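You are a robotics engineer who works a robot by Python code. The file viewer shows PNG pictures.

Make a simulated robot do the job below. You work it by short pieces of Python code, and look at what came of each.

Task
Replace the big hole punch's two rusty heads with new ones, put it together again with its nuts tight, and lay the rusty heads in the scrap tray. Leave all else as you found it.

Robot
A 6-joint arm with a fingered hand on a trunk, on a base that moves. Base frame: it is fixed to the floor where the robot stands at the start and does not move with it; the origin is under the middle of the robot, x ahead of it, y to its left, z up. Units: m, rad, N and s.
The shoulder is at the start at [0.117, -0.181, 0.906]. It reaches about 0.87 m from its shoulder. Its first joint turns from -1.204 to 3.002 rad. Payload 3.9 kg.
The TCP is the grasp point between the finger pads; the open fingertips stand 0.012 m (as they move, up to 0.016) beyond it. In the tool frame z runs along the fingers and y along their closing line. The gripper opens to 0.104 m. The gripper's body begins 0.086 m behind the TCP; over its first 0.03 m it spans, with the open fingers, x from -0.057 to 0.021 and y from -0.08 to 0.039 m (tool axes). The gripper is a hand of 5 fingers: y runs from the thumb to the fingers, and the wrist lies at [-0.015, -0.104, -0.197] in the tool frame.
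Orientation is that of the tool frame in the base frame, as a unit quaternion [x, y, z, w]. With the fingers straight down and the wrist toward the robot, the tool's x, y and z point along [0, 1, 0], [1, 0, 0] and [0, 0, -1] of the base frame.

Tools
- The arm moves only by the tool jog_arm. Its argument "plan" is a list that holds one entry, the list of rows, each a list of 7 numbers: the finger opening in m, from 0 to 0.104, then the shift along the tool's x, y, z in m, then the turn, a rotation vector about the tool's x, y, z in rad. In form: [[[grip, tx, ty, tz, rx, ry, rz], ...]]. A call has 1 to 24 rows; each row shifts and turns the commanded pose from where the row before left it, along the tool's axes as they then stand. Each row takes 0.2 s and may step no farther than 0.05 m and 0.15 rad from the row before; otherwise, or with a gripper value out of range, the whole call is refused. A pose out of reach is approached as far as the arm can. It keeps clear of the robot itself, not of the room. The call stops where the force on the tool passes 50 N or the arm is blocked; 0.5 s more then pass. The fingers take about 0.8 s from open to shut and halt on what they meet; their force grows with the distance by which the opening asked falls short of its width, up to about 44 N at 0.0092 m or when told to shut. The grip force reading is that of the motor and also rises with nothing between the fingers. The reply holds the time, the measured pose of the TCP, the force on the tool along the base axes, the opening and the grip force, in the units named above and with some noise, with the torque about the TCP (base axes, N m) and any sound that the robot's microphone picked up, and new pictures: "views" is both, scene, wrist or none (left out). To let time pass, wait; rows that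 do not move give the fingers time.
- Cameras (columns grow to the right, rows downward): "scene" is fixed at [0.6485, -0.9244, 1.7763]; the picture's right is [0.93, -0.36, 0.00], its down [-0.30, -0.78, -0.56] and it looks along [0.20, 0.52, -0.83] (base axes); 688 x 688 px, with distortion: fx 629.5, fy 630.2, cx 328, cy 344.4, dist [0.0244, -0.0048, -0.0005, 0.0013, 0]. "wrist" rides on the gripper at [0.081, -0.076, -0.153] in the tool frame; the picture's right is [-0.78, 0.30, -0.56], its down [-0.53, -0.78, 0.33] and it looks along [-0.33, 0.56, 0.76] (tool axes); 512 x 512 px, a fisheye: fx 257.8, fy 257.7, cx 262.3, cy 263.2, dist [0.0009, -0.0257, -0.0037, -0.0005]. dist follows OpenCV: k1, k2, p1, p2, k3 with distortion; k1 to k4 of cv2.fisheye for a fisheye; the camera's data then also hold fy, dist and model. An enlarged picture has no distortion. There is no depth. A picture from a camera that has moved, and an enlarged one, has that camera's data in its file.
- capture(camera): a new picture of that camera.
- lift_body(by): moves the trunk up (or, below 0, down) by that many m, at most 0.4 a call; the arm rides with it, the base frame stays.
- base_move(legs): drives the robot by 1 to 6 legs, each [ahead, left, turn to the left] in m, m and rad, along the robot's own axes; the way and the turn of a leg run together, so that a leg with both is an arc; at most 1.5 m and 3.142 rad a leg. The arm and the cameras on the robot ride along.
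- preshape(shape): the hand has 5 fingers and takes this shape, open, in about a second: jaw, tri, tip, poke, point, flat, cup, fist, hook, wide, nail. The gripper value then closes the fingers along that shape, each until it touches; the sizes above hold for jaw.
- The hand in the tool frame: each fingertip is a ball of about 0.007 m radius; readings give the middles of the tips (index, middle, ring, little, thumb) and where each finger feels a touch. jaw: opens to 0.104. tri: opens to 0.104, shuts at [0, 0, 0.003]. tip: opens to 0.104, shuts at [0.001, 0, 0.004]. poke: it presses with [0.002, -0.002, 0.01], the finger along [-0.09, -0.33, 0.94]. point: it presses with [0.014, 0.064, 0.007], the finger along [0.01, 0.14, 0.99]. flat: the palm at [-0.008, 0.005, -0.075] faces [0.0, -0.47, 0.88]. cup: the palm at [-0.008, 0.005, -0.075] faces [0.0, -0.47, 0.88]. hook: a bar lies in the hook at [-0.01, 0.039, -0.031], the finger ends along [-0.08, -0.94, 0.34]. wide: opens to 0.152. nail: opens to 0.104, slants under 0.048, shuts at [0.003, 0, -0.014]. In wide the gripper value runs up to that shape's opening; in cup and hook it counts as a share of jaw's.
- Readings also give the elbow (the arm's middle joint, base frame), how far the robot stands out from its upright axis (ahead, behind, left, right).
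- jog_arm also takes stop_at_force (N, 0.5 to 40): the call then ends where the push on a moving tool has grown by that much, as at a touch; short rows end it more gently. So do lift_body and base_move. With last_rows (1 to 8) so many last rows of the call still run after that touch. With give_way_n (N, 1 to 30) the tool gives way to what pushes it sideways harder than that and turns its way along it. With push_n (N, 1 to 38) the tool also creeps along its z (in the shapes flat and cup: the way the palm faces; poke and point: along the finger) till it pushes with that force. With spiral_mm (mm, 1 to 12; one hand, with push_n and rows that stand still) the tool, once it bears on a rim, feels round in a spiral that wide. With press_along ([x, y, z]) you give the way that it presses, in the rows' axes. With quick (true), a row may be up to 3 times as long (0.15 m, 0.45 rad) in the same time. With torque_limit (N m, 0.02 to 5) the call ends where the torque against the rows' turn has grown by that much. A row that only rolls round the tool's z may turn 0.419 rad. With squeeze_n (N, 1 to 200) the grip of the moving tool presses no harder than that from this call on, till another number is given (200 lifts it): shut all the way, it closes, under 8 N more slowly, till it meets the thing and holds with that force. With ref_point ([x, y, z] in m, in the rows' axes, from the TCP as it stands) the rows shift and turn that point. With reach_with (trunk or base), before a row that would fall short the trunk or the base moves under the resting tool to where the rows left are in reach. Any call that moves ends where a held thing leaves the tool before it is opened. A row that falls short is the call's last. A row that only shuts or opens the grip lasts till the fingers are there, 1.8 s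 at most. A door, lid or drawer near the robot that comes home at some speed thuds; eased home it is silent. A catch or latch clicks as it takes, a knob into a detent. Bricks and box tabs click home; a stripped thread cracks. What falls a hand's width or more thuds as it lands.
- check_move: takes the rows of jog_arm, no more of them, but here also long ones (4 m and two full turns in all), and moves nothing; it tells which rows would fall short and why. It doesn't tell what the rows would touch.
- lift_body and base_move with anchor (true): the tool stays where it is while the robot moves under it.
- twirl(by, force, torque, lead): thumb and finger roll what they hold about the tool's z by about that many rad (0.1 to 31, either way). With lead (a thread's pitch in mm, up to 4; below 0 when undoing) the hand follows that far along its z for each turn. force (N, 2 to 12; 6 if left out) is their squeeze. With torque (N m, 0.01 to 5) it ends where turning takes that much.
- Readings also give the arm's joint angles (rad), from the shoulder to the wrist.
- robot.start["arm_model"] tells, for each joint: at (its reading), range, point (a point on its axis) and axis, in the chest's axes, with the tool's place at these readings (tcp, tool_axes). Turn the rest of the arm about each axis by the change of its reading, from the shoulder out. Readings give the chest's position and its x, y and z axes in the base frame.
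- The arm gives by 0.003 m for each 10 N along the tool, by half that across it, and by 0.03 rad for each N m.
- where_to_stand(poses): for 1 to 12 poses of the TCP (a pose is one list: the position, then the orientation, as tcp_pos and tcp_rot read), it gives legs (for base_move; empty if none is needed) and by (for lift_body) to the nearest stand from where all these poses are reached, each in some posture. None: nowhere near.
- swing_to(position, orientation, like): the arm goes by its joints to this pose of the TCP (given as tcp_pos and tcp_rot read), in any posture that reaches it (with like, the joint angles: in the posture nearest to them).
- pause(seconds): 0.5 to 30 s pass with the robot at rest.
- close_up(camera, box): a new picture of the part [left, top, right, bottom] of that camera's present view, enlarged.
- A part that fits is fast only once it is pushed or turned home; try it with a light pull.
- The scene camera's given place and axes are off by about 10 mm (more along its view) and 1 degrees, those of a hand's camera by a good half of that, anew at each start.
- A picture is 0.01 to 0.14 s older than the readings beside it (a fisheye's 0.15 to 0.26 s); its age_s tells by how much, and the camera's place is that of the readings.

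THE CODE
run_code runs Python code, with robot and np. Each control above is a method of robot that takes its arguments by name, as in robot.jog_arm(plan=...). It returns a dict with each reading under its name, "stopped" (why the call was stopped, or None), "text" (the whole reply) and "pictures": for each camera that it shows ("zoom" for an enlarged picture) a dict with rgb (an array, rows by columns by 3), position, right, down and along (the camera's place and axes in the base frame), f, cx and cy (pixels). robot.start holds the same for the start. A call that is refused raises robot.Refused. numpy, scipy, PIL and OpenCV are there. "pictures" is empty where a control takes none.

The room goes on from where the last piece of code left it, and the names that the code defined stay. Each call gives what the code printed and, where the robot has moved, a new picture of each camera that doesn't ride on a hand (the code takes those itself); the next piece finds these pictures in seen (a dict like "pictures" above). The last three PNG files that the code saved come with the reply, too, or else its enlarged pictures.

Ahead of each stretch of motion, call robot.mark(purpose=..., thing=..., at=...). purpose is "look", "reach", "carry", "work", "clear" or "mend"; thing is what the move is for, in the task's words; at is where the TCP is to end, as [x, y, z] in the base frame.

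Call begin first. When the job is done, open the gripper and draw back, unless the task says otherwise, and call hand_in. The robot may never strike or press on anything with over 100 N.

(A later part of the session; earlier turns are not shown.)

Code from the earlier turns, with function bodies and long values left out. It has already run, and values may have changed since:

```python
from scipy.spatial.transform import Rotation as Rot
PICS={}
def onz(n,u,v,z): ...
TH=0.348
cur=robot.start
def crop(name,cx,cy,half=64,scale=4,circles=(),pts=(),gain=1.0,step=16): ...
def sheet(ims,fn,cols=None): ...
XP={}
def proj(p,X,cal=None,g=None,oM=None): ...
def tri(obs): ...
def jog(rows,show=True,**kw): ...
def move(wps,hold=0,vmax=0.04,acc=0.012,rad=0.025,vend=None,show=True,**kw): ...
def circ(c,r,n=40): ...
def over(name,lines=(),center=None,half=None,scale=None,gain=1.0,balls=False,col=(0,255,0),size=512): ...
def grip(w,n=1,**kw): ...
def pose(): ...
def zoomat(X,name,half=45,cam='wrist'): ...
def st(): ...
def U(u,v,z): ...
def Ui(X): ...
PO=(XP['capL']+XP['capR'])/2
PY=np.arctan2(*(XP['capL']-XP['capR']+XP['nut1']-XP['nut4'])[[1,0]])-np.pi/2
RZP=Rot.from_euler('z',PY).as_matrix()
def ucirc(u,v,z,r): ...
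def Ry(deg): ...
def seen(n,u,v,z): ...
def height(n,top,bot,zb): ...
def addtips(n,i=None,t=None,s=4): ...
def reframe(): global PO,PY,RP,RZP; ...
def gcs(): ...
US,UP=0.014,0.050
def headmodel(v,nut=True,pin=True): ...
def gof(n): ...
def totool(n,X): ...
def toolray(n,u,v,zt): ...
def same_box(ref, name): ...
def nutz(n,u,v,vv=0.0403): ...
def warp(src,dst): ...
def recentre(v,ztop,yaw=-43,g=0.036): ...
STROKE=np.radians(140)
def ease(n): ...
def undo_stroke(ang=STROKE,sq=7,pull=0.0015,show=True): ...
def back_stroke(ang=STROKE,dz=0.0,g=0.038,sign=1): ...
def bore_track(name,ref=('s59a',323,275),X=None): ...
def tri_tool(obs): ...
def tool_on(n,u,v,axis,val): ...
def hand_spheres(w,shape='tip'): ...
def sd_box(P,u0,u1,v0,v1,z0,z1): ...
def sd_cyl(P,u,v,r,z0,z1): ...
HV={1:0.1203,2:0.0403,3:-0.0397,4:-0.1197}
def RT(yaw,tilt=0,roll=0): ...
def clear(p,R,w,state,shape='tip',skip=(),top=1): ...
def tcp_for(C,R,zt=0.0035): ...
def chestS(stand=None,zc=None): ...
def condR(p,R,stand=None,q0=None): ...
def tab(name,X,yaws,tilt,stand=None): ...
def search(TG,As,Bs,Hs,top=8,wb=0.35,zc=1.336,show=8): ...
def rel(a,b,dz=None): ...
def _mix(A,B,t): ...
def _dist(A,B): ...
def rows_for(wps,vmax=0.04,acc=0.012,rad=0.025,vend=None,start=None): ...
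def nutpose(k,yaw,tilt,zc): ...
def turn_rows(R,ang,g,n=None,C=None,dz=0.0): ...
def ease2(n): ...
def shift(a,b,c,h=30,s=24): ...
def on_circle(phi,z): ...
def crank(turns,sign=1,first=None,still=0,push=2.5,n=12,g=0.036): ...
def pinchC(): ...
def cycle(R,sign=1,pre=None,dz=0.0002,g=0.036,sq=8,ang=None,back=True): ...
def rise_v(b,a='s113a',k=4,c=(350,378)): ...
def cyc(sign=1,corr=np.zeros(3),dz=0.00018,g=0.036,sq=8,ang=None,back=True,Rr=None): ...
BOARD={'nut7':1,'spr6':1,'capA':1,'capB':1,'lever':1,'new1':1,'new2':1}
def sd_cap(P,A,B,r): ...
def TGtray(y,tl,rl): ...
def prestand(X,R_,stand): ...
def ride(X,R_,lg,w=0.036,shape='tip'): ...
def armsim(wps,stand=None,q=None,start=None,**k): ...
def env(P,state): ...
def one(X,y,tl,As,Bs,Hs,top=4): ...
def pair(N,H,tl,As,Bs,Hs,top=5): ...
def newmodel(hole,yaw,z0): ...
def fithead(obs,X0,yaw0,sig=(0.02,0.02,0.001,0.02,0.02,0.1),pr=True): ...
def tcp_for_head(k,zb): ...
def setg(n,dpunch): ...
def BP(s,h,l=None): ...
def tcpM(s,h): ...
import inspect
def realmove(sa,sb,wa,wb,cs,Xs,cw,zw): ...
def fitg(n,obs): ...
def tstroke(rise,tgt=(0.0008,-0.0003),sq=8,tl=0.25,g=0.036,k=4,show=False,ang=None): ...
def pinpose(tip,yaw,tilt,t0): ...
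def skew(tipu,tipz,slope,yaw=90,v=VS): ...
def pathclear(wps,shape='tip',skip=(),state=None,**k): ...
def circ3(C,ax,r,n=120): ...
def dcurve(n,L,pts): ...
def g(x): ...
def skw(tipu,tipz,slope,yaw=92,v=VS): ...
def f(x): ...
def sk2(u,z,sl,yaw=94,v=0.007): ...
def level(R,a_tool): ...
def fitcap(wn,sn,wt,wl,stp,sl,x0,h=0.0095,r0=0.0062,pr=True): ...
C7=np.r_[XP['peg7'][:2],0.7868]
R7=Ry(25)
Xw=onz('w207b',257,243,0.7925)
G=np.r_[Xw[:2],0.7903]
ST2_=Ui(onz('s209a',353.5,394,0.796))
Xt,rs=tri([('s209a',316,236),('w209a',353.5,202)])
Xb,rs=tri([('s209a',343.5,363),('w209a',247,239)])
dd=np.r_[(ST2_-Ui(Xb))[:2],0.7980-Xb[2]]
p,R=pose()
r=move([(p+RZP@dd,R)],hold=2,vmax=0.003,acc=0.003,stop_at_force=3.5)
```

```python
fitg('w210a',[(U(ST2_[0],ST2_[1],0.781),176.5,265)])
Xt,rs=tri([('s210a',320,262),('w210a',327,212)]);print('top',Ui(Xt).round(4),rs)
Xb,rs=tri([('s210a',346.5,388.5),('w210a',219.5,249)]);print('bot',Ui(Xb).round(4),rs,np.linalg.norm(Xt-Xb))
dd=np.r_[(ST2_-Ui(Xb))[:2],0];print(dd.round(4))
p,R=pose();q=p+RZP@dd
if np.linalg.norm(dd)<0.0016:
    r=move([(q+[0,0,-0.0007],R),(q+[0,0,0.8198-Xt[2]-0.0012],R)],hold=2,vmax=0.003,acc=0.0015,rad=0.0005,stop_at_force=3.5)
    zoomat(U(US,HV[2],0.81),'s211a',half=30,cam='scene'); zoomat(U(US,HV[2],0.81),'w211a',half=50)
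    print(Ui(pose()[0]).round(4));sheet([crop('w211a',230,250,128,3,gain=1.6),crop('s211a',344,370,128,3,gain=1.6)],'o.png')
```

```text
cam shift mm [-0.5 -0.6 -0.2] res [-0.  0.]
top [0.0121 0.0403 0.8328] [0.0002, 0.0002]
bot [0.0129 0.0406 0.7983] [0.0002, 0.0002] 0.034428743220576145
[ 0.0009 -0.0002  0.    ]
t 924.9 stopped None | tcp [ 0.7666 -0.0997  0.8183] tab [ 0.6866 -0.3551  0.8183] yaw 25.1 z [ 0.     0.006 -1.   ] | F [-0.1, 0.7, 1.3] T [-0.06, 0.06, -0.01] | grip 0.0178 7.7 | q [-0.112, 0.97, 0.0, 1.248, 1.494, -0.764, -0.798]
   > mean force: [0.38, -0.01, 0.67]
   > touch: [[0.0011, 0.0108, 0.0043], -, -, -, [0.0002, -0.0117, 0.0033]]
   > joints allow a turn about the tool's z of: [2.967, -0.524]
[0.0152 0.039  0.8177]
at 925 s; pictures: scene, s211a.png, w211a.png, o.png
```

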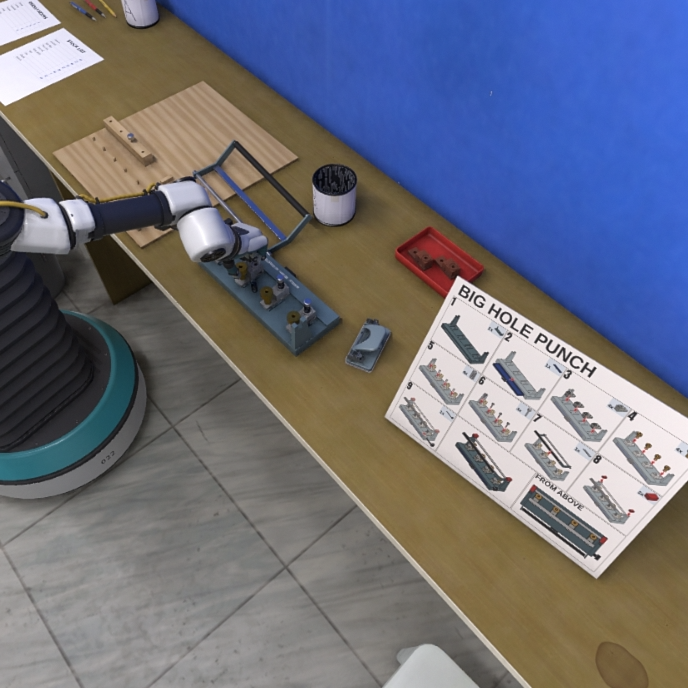

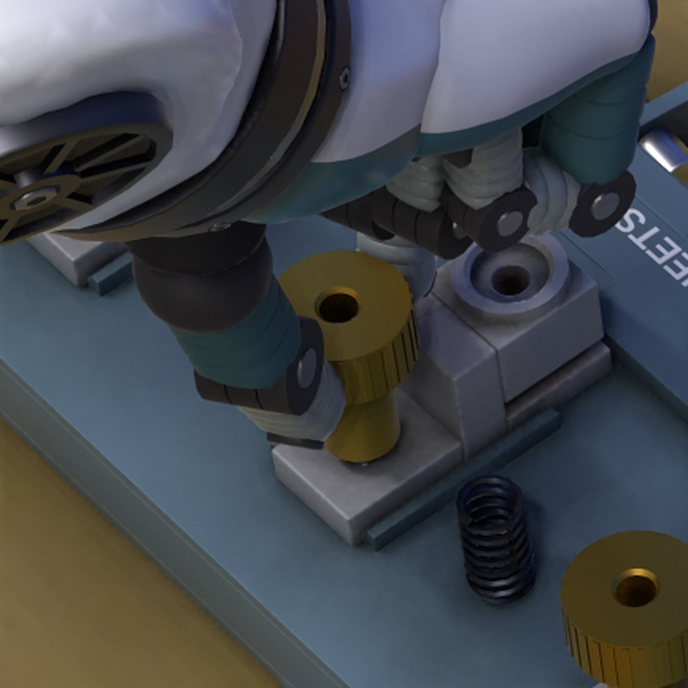

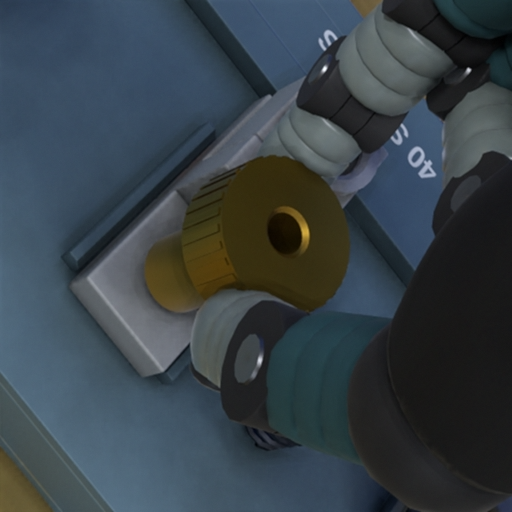

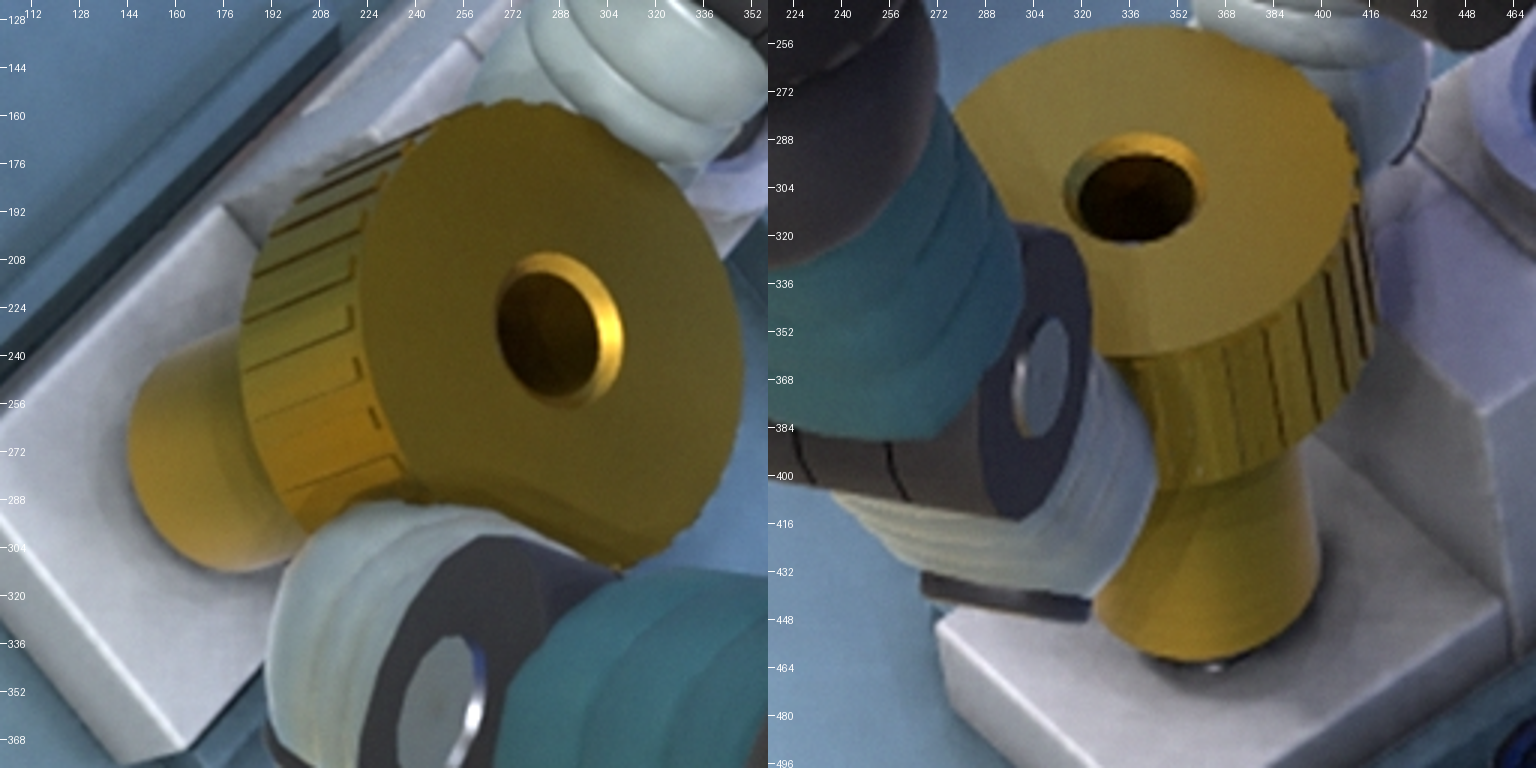

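```python
robot.mark(purpose='work',thing='nut of the second head',at=[float(x) for x in U(US,0.0404,0.8145)])
def rise2(b,a='s211a',c=(338,303)):
    d,q=shift(a,b,c,h=24,s=30);X=U(US,0.0404,0.818);e=(proj(a,X+[0,0,0.001])-proj(a,X))[0]
    return d@e/(e@e),(d[0]*e[1]-d[1]*e[0])/np.linalg.norm(e),q
X=U(US,0.0404,0.8158)
for n,p_ in list(PICS.items())[:140]:
    try:
        if p_.get('cam')=='scene' and p_['f']>4500:
            u,v=proj(n,X)[0]
            if 70<u<618 and 70<v<618:
                rv=rise2(n)
                if rv[2]>0.85: print(n,int(p_['f']),np.round(rv,2))
    except Exception as e: pass
def zturn(ang,g,C,dz,n):
    rows=[]
    for wgt in ease(n):
        rv=np.array([0,0,ang*wgt]);t=C-Rot.from_rotvec(rv).apply(C)+[0,0,dz*wgt];rows.append([float(g)]+[float(x) for x in t]+[float(x) for x in rv])
    return rows
rows=zturn(STROKE,0.0,np.array([0.001,-0.0007,0]),0.0007,19)
print(max(abs(r_[6]) for r_ in rows))
r=jog(rows,squeeze_n=8,torque_limit=0.25)
zoomat(U(US,HV[2],0.81),'s212a',half=30,cam='scene');print(rise2('s212a'),Ui(pose()[0]).round(4))
```

```text
s36h2 8336 [-3.96  0.3   0.92]
s38a 7217 [-3.98  0.5   0.88]
s40a 7217 [-3.98  0.6   0.87]
s41a 7217 [-3.94  0.37  0.89]
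s48a 7217 [-3.98  0.34  0.87]
s49a 8654 [-4.    0.24  0.88]
s54a 8336 [-3.44  0.19  0.98]
s55a 8336 [-2.41  0.23  0.98]
s57a 8336 [-1.02  0.14  0.98]
s59a 8336 [-0.68  0.28  0.98]
s60a 8336 [1.83 6.36 0.98]
0.14042879039034836
t 929.3 stopped None | tcp [ 0.7645 -0.1007  0.8166] tab [ 0.6843 -0.3554  0.8166] yaw -115.0 z [-0.002  0.    -1.   ] | F [-0.3, 1.8, 0.4] T [0.02, -0.01, 0.05] | grip 0.0179 7.9 | q [0.326, 0.478, 0.0, 1.0, -0.143, -1.625, 1.965]
   > touch: [[0.0002, 0.0112, 0.0038], -, -, -, [0.0001, -0.0135, 0.0037]]
   > joints allow a turn about the tool's z of: [0.524, -2.967]
(np.float64(-9.095490773656502), np.float64(-17.34191320937659), 0.6147292256355286) [0.0115 0.0394 0.8168]
at 929 s; pictures: scene, s212a.png
```

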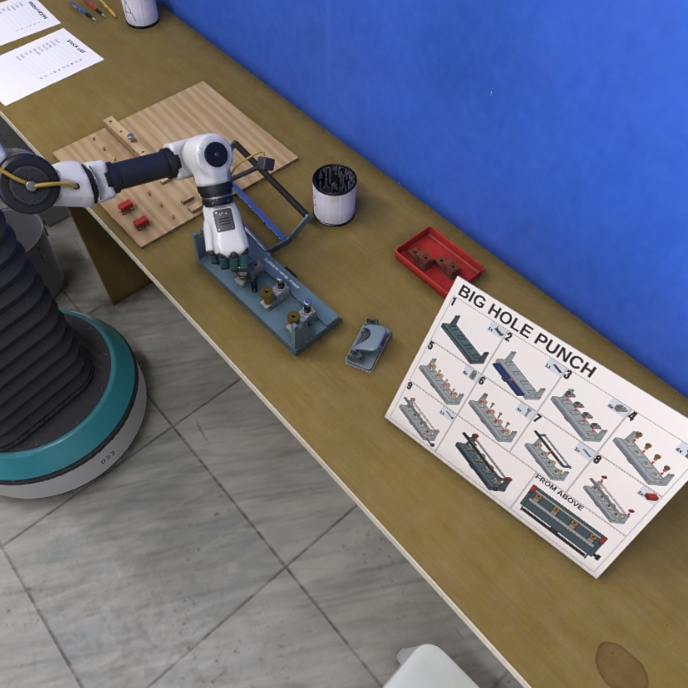

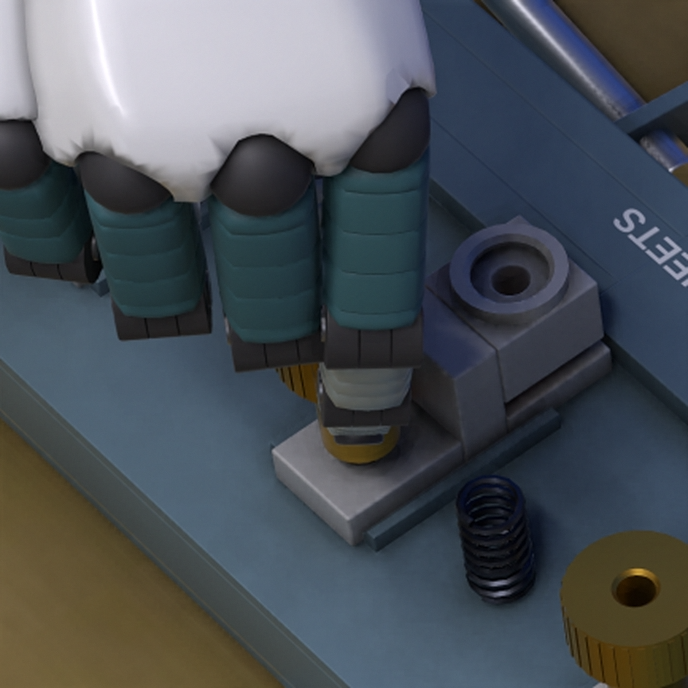

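```python
def back2(rise,g=0.037):
    p,R=pose();yaw=np.degrees(np.arctan2(R[1,1],R[0,1])-TH);ab=np.radians(25-yaw)
    corr=U(0.0139,0.0402,max(0.8158+rise/1000-0.0022,0.8147))-p;corr=np.clip(corr*0.7,-0.002,0.002)
    c=R.T@corr;n=max(4,int(np.ceil(ab/0.39))+2)
    rows=[[g,0,0,0,0,0,0],[g,float(c[0]),float(c[1]),float(c[2]),0,0,0]]+[[g,0,0,0,0,0,float(-ab*w_)] for w_ in ease(n)]
    return jog(rows,False)
def turn2(sq=8,tl=0.25,ang=STROKE,n=13,show=False):
    r=jog([[0.0,0,0,0,0,0,0]],False,squeeze_n=sq)
    return jog([[0.0,0,0,0,0,0,float(ang*w_)] for w_ in ease(n)],show,torque_limit=tl)
rise=3.7
for i in range(9):
    back2(rise)
    zoomat(U(US,HV[2],0.81),'tmp',half=30,cam='scene');rv=rise2('tmp');rise=rv[0]+3.98
    print(i,'rise %.2f side %.2f q %.2f'%(rise,rv[1],rv[2]),Ui(pose()[0]).round(4),end=' ')
    if rise<0.5 or rv[2]<0.8: break
    r=turn2()
    print(r['stopped'],np.round(r['force'],1),r['grip_width'],r['ft_torque'],r['clock']);rise-=0.39
    if r['stopped'] or np.linalg.norm(r['force'])>9:break
```

```text
0 rise 3.62 side -0.22 q 0.97 [0.0156 0.0402 0.8173] None [-3.  -0.2 -0.7] 0.0184 [-0.02, 0.06, 0.01] 937.5
1 rise 3.24 side -0.24 q 0.98 [0.0157 0.039  0.8163] None [-3.7 -0.7  0.7] 0.0184 [-0.03, 0.03, 0.02] 945.7
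2 rise 2.88 side -0.29 q 0.98 [0.0162 0.0393 0.8168] None [-3.   0.7 -0.2] 0.0178 [0.0, 0.0, 0.02] 953.7
3 rise 2.50 side -0.27 q 0.97 [0.0154 0.0396 0.8165] None [-2.3 -0.8  0. ] 0.0165 [-0.01, -0.01, 0.0] 962.2
4 rise 2.10 side -0.22 q 0.97 [0.0163 0.0395 0.8169] None [-2.9 -1.  -0.3] 0.0213 [-0.01, 0.01, 0.01] 970.3
5 rise 1.75 side -0.12 q 0.97 [0.016  0.0408 0.8159] None [-1.5 -2.5  0.3] 0.0174 [-0.04, 0.01, 0.03] 978.6
6 rise 1.39 side -0.18 q 0.98 [0.0157 0.0399 0.8158] None [-4.  -2.3  0.5] 0.0198 [-0.06, -0.01, 0.04] 986.5
7 rise 1.03 side -0.10 q 0.98 [0.0168 0.0408 0.8152] None [-0.5 -3.8  0.2] 0.0186 [-0.06, -0.03, 0.03] 994.8
8 rise 0.61 side -0.28 q 0.97 [0.0167 0.0418 0.8143] None [-1.  -3.  -0.1] 0.0192 [0.0, 0.0, 0.0] 1003.3
at 1003 s; pictures: scene, tmp.png
```

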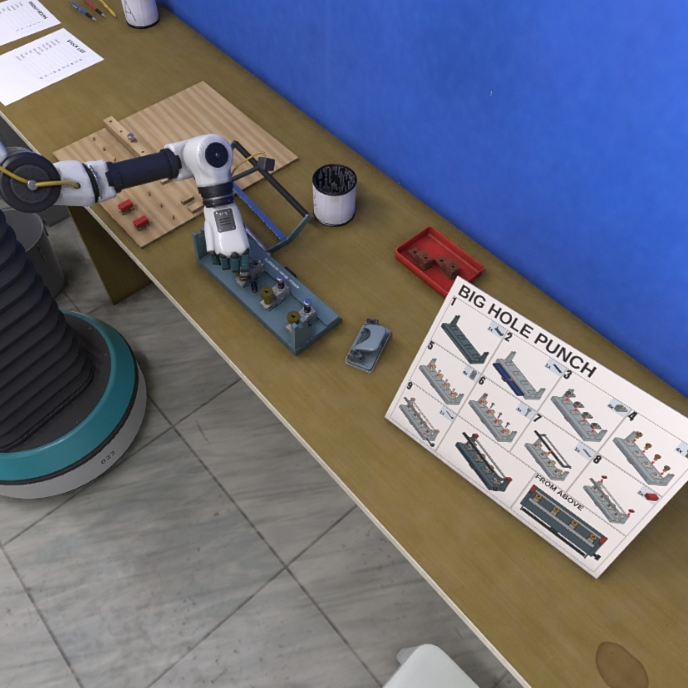

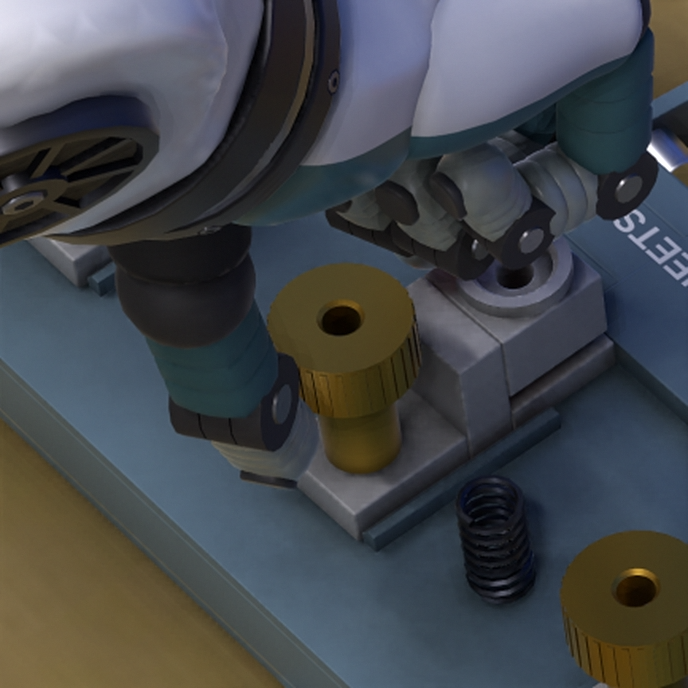

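```python
back2(1.0)
zoomat(U(US,HV[2],0.81),'s213a',half=30,cam='scene');rv=rise2('s213a');print('rise',rv[0]+3.98,rv)
r=turn2(sq=16,tl=0.22,n=19,show=True)
zoomat(U(US,HV[2],0.81),'s214a',half=30,cam='scene');zoomat(U(US,HV[2],0.80),'w214a',half=50)
```

```text
rise 0.24075464012934056 (np.float64(-3.7392453598706594), np.float64(-0.20396720839475965), 0.9777840971946716)
t 1012.3 stopped None | tcp [ 0.7659 -0.0982  0.8132] tab [ 0.6865 -0.3535  0.8132] yaw -114.9 z [ 0.004 -0.008 -1.   ] | F [0.1, -2.8, 0.6] T [-0.01, 0.0, 0.07] | grip 0.0165 16.2 | q [0.333, 0.469, 0.0, 0.984, -0.161, -1.616, 1.972]
   > touch: [[0.0009, 0.0118, 0.0038], -, -, -, [-0.0002, -0.0106, 0.003]]
   > joints allow a turn about the tool's z of: [0.524, -2.967]
at 1012 s; pictures: scene, s213a.png, s214a.png, w214a.png
```

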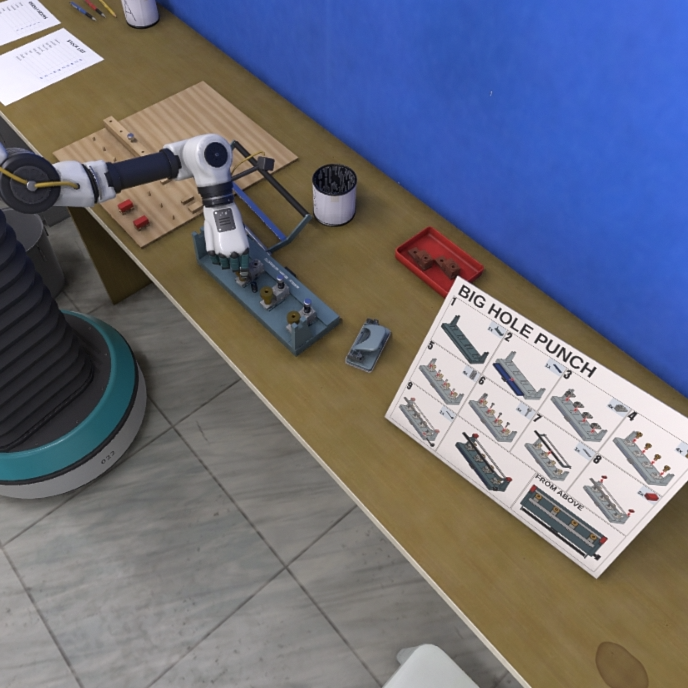

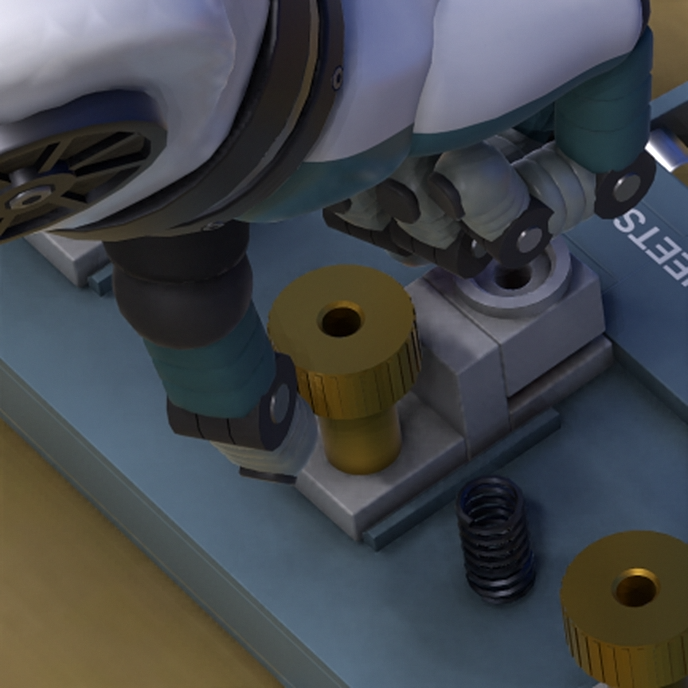

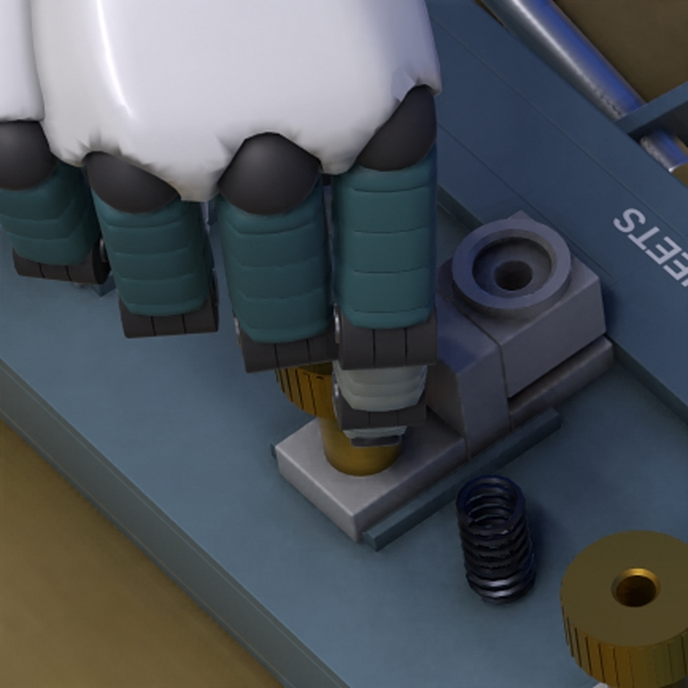

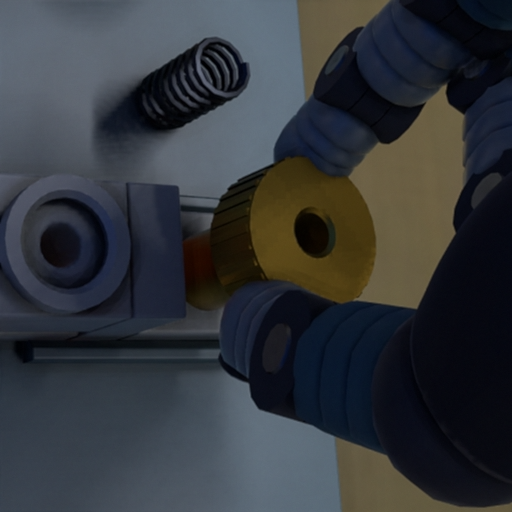

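```python
g=0.037;ab=np.radians(85)
r=jog([[g,0,0,0,0,0,0]]+[[g,0,0,0,0,0,float(-ab*w_)] for w_ in ease(6)],False)
zoomat(U(US,HV[2],0.81),'s215a',half=30,cam='scene');rv=rise2('s215a');print('rise',rv[0]+3.98,rv,Ui(pose()[0]).round(4))
r=jog([[0.0,0,0,0,0,0,0]],False,squeeze_n=21)
r=jog([[0.0,0,0,0,0,0,float(np.radians(60)*w_)] for w_ in ease(20)],True,torque_limit=0.31)
zoomat(U(US,HV[2],0.81),'s216a',half=30,cam='scene');print(r['text'].split('\n')[0:2])
```

```text
rise 1.803275798376934 (np.float64(-2.176724201623066), np.float64(25.909480977398612), 0.5227111577987671) [0.0153 0.0413 0.815 ]
t 1023.3 stopped None | tcp [ 0.7725 -0.0975  0.8177] tab [ 0.6929 -0.3551  0.8177] yaw -89.8 z [ 0.01   0.002 -1.   ] | F [15.6, -4.2, -1.0] T [-0.02, -0.07, 0.03] | grip 0.0078 20.8 | q [0.145, 0.515, 0.0, 1.225, -0.141, -1.435, 1.676]
   > touch: [[0.0014, 0.0044, 0.0037], -, -, -, [0.0011, 0.003, 0.0012]]
   > joints allow a turn about the tool's z of: [0.873, -2.618]
['clock: 1023.3', 'tcp_pos: [0.7725, -0.0975, 0.8177]']
at 1023 s; pictures: scene, s215a.png, s216a.png
```

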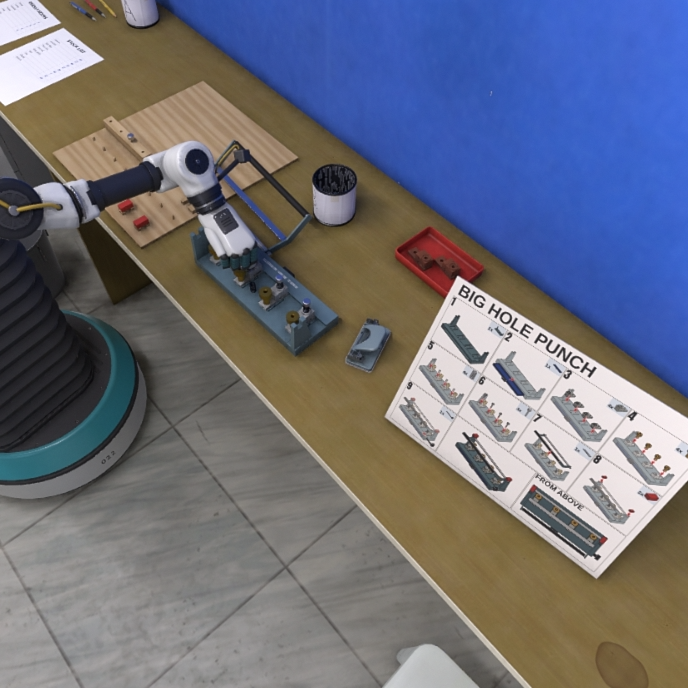

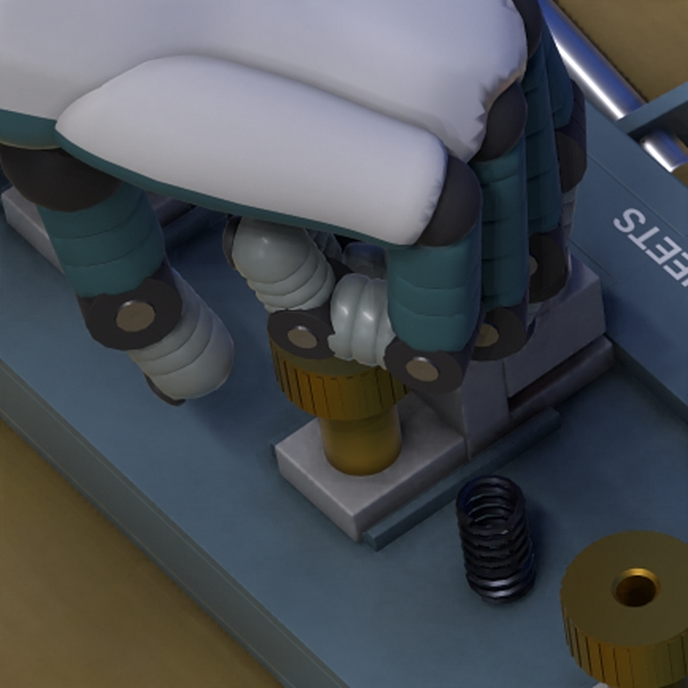

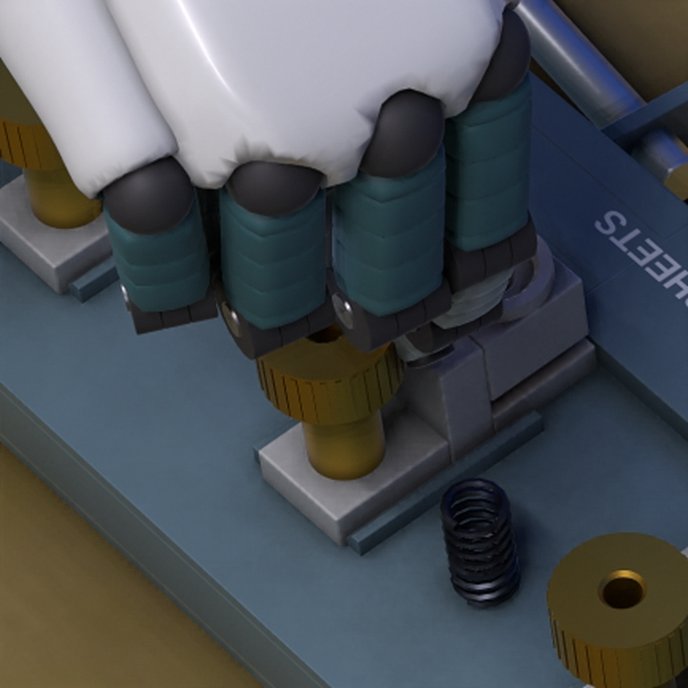

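```python
robot.mark(purpose='mend',thing='nut of the second head',at=[float(x) for x in U(0.012,0.0415,0.8145)])
r=grip(0.038);st()
zoomat(U(US,HV[2],0.81),'s217a',half=30,cam='scene');zoomat(U(US,HV[2],0.80),'w217a',half=50);zoomat(U(0.03,-0.1,0.81),'s217b',half=44,cam='scene')
for nm,a,b,c,X in (('nut3','s215a','s217a',(636,588),U(US,-0.0393,0.8158)),('rail2','s215a','s217a',(376,535),U(0.004,0.027,0.777)),('spring','s215a','s217a',(497,540),U(0.0166,0.0066,0.785))):
    d,q=shift(a,b,c,h=20,s=28);u,v=proj(a,X)[0];print(nm,d.round(1),round(q,2),((Ui(onz(a,u+d[0],v+d[1],X[2]))-Ui(X))*1000).round(1))
for nm,X in (('nut4',U(US,-0.1194,0.8158)),('pin4',U(0.049,-0.1188,0.8285)),('pin3',U(0.05,-0.0395,0.8285))):
    u,v=proj('s207a',X)[0];d,q=shift('s207a','s217b',(u,v),h=20,s=24);print(nm,d.round(1),round(q,2),((Ui(onz('s207a',u+d[0],v+d[1],X[2]))-Ui(X))*1000).round(1))
```

```text
t 1026.7 stopped None | tcp [ 0.7759 -0.0977  0.8182] tab [ 0.6961 -0.3564  0.8182] yaw -89.8 z [-0.     0.002 -1.   ] | F [-0.2, -0.5, 0.1] T [0.02, 0.01, -0.02] | grip 0.0391 0.1 | q [0.171, 0.515, 0.0, 1.192, -0.14, -1.431, 1.656]
   > mean force: [0.44, -0.39, 0.06]
   > joints allow a turn about the tool's z of: [0.873, -2.443]
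pose [ 0.6955 -0.3558  0.8183] yaw -89.71 z [ 0.0007  0.0013 -1.    ] d [-0.7 -1.9  0.6] tips [[-0.0006, 0.0268, 0.0038], [-0.0004, -0.0265, 0.0025]]
nut3 [-13.5   2. ] 0.98 [-1.9  1.2  0. ]
rail2 [-15.7   4.2] 0.95 [-2.6  1.1  0. ]
spring [-15.5   3.3] 0.91 [-2.4  1.3 -0. ]
nut4 [-6.5 -0. ] 0.99 [-1.1  1.1  0. ]
pin4 [-7.3 -1. ] 0.99 [-1.1  1.4  0. ]
pin3 [-8.5  0.4] 0.97 [-1.6  1.3  0. ]
at 1027 s; pictures: scene, s217a.png, w217a.png, s217b.png
```

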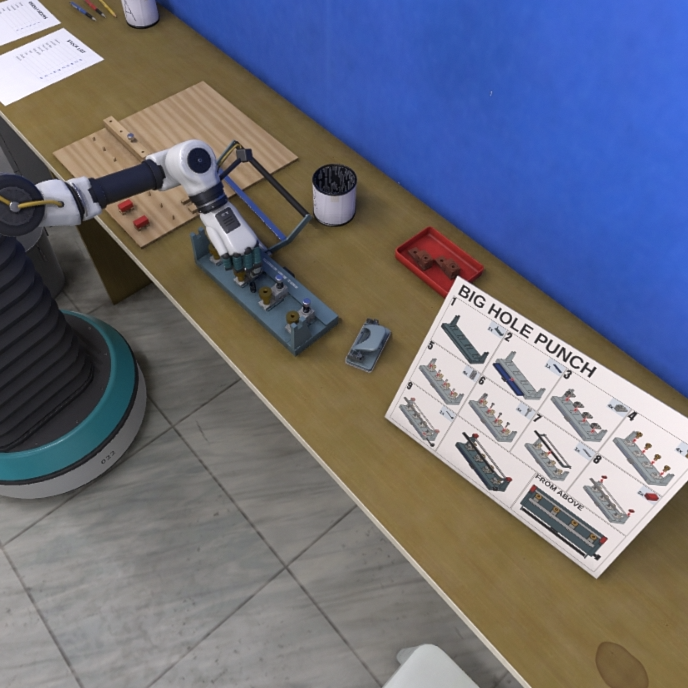

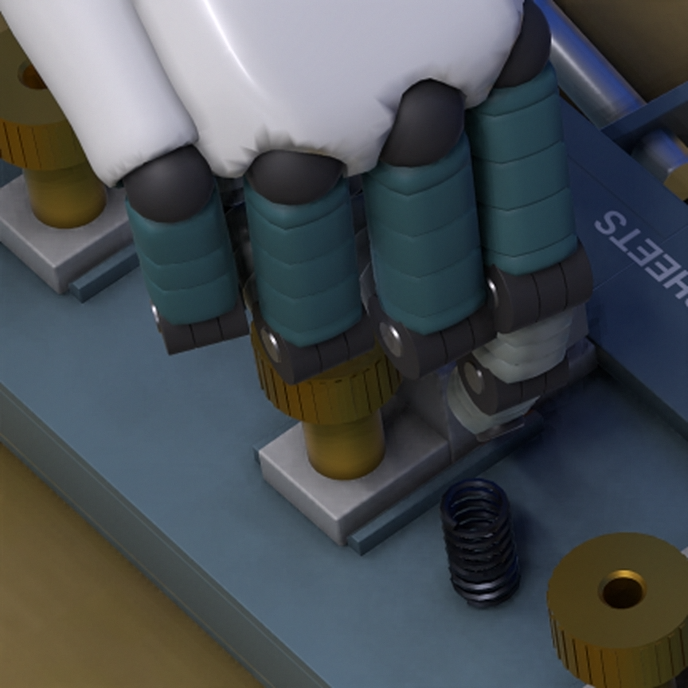

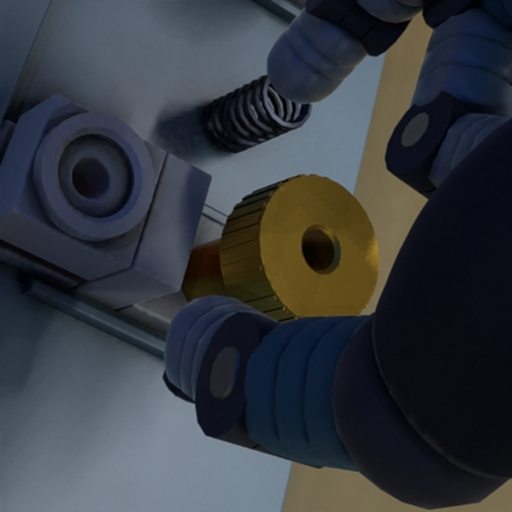

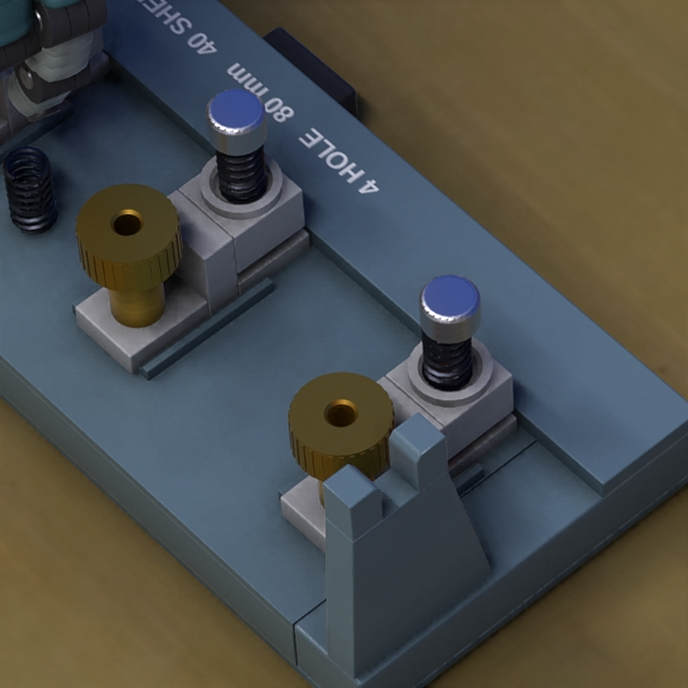

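```python
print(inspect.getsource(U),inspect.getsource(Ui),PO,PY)
PO0,PY0,RZP0=PO.copy(),PY,RZP.copy()
old=np.array([U(US,-0.0393,0.8158),U(0.004,0.027,0.777),U(0.0166,0.0066,0.785),U(US,-0.1194,0.8158),U(0.049,-0.1188,0.8285),U(0.05,-0.0395,0.8285)])
dl=np.array([(-1.9,1.2),(-2.6,1.1),(-2.4,1.3),(-1.1,1.1),(-1.1,1.4),(-1.6,1.3)])/1000
uv=np.array([Ui(x)[:2] for x in old]);A=np.vstack([np.c_[np.ones(6),np.zeros(6),-uv[:,1]],np.c_[np.zeros(6),np.ones(6),uv[:,0]]]);sol=np.linalg.lstsq(A,np.r_[dl[:,0],dl[:,1]],rcond=None)[0];print(sol*[1000,1000,57.3])
capsU={k:Ui(XP[k]) for k in ('capL','capR')};print(capsU,XP['capL'])
```

```text
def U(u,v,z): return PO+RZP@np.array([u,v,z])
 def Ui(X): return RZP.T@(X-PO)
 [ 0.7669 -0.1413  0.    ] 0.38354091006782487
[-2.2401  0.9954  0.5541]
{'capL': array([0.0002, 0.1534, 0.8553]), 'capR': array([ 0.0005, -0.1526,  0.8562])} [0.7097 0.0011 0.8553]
at 1027 s; pictures: none, as the robot has not moved
```

```python
PO=U(sol[0],sol[1],0);PY=PY0+sol[2];RZP=Rot.from_euler('z',PY).as_matrix();RP=Ry(np.degrees(PY-TH))
for k in capsU: XP[k]=U(*capsU[k])
print(Ui(onz('s217a',622,590,0.8158)).round(4),Ui(onz('w217a',321,249,0.8158)).round(4),Ui(onz('w217a',95,176,0.8014)).round(4))
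N2_=onz('w217a',321,249,0.8158);Rn=Ry(-52)
tg=np.r_[N2_[:2],0.8138]-Rn@np.array([0,-0.0005,0])
r=move([(tg,Rn,0.038)],hold=2,vmax=0.035,acc=0.012,stop_at_force=5);st()
zoomat(U(US,HV[2],0.81),'w218a',half=50)
p,R=pose();L=circ(p+R@[0,-0.0005,0]+[0,0,0.8158-p[2]],0.013)+circ(p+R@[0,-0.0005,0]+[0,0,0.8158-p[2]],0.004)
over('w218a',L,gain=2,balls=True,scale=2).save('o.png')
```

```text
[ 0.014  -0.0395  0.8158] [0.014  0.0408 0.8158] [0.0508 0.0419 0.8014]
t 1028.8 stopped None | tcp [ 0.7529 -0.0991  0.8109] tab [ 0.674  -0.3499  0.8109] yaw -52.1 z [-0.001 -0.003 -1.   ] | F [-0.1, 0.4, 1.0] T [0.01, 0.0, -0.03] | grip 0.0391 0.0 | q [-0.168, 0.663, 0.0, 1.466, 0.037, -1.044, 1.271]
   > mean force: [-0.25, 0.14, 0.06]
   > joints allow a turn about the tool's z of: [1.745, -2.094]
pose [ 0.6735 -0.35    0.8101] yaw -52.25 z [-0.0006 -0.0013 -1.    ] d [ 0.4 -1.8 -1.5] tips [[-0.0006, 0.0268, 0.0038], [-0.0004, -0.0265, 0.0025]]
at 1029 s; pictures: scene, w218a.png, o.png
```

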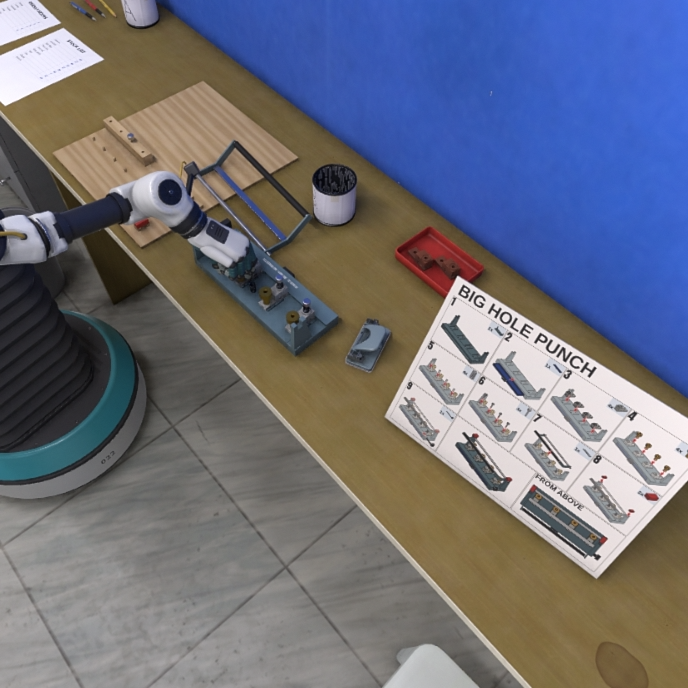

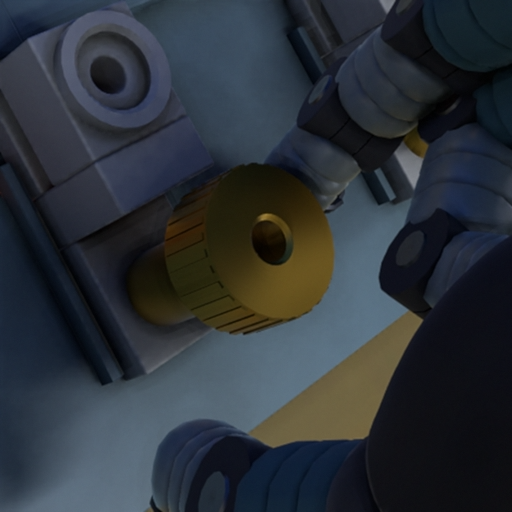

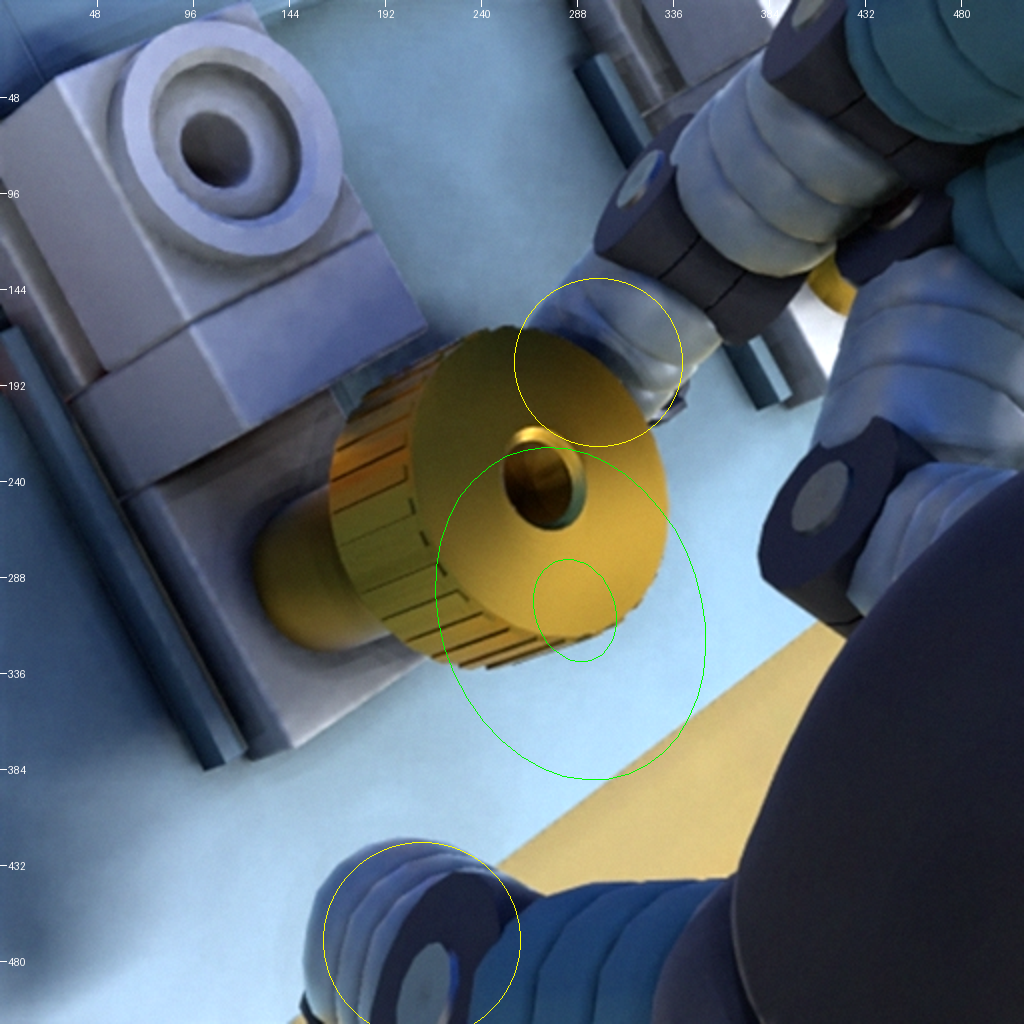

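```python
N2_=onz('w218a',272,239.5,0.8158);print(Ui(N2_).round(4))
tg=np.r_[N2_[:2],0.8138]-Rn@np.array([0,-0.0005,0])
r=move([(tg,Rn,0.038)],hold=2,vmax=0.005,acc=0.003,stop_at_force=4);st()
zoomat(U(US,HV[2],0.81),'w219a',half=50)
p,R=pose();L=circ(p+R@[0,-0.0005,0]+[0,0,0.8158-p[2]],0.013)+circ(p+R@[0,-0.0005,0]+[0,0,0.8158-p[2]],0.004)
over('w219a',L,gain=2,balls=True,scale=2).save('o.png')
```

```text
[0.0145 0.0402 0.8158]
t 1030.2 stopped None | tcp [ 0.7645 -0.0988  0.8136] tab [ 0.685  -0.3536  0.8136] yaw -51.9 z [-0.002 -0.001 -1.   ] | F [-0.1, -0.2, 0.1] T [-0.02, 0.01, -0.02] | grip 0.0391 0.2 | q [-0.131, 0.663, 0.0, 1.44, 0.051, -1.042, 1.237]
   > mean force: [0.23, -0.01, 0.06]
   > joints allow a turn about the tool's z of: [1.571, -1.92]
pose [ 0.6842 -0.3535  0.8136] yaw -51.88 z [-0.0006  0.0012 -1.    ] d [-0.7 -1.8  0.3] tips [[-0.0006, 0.0268, 0.0038], [-0.0004, -0.0265, 0.0025]]
at 1030 s; pictures: scene, w219a.png, o.png
```

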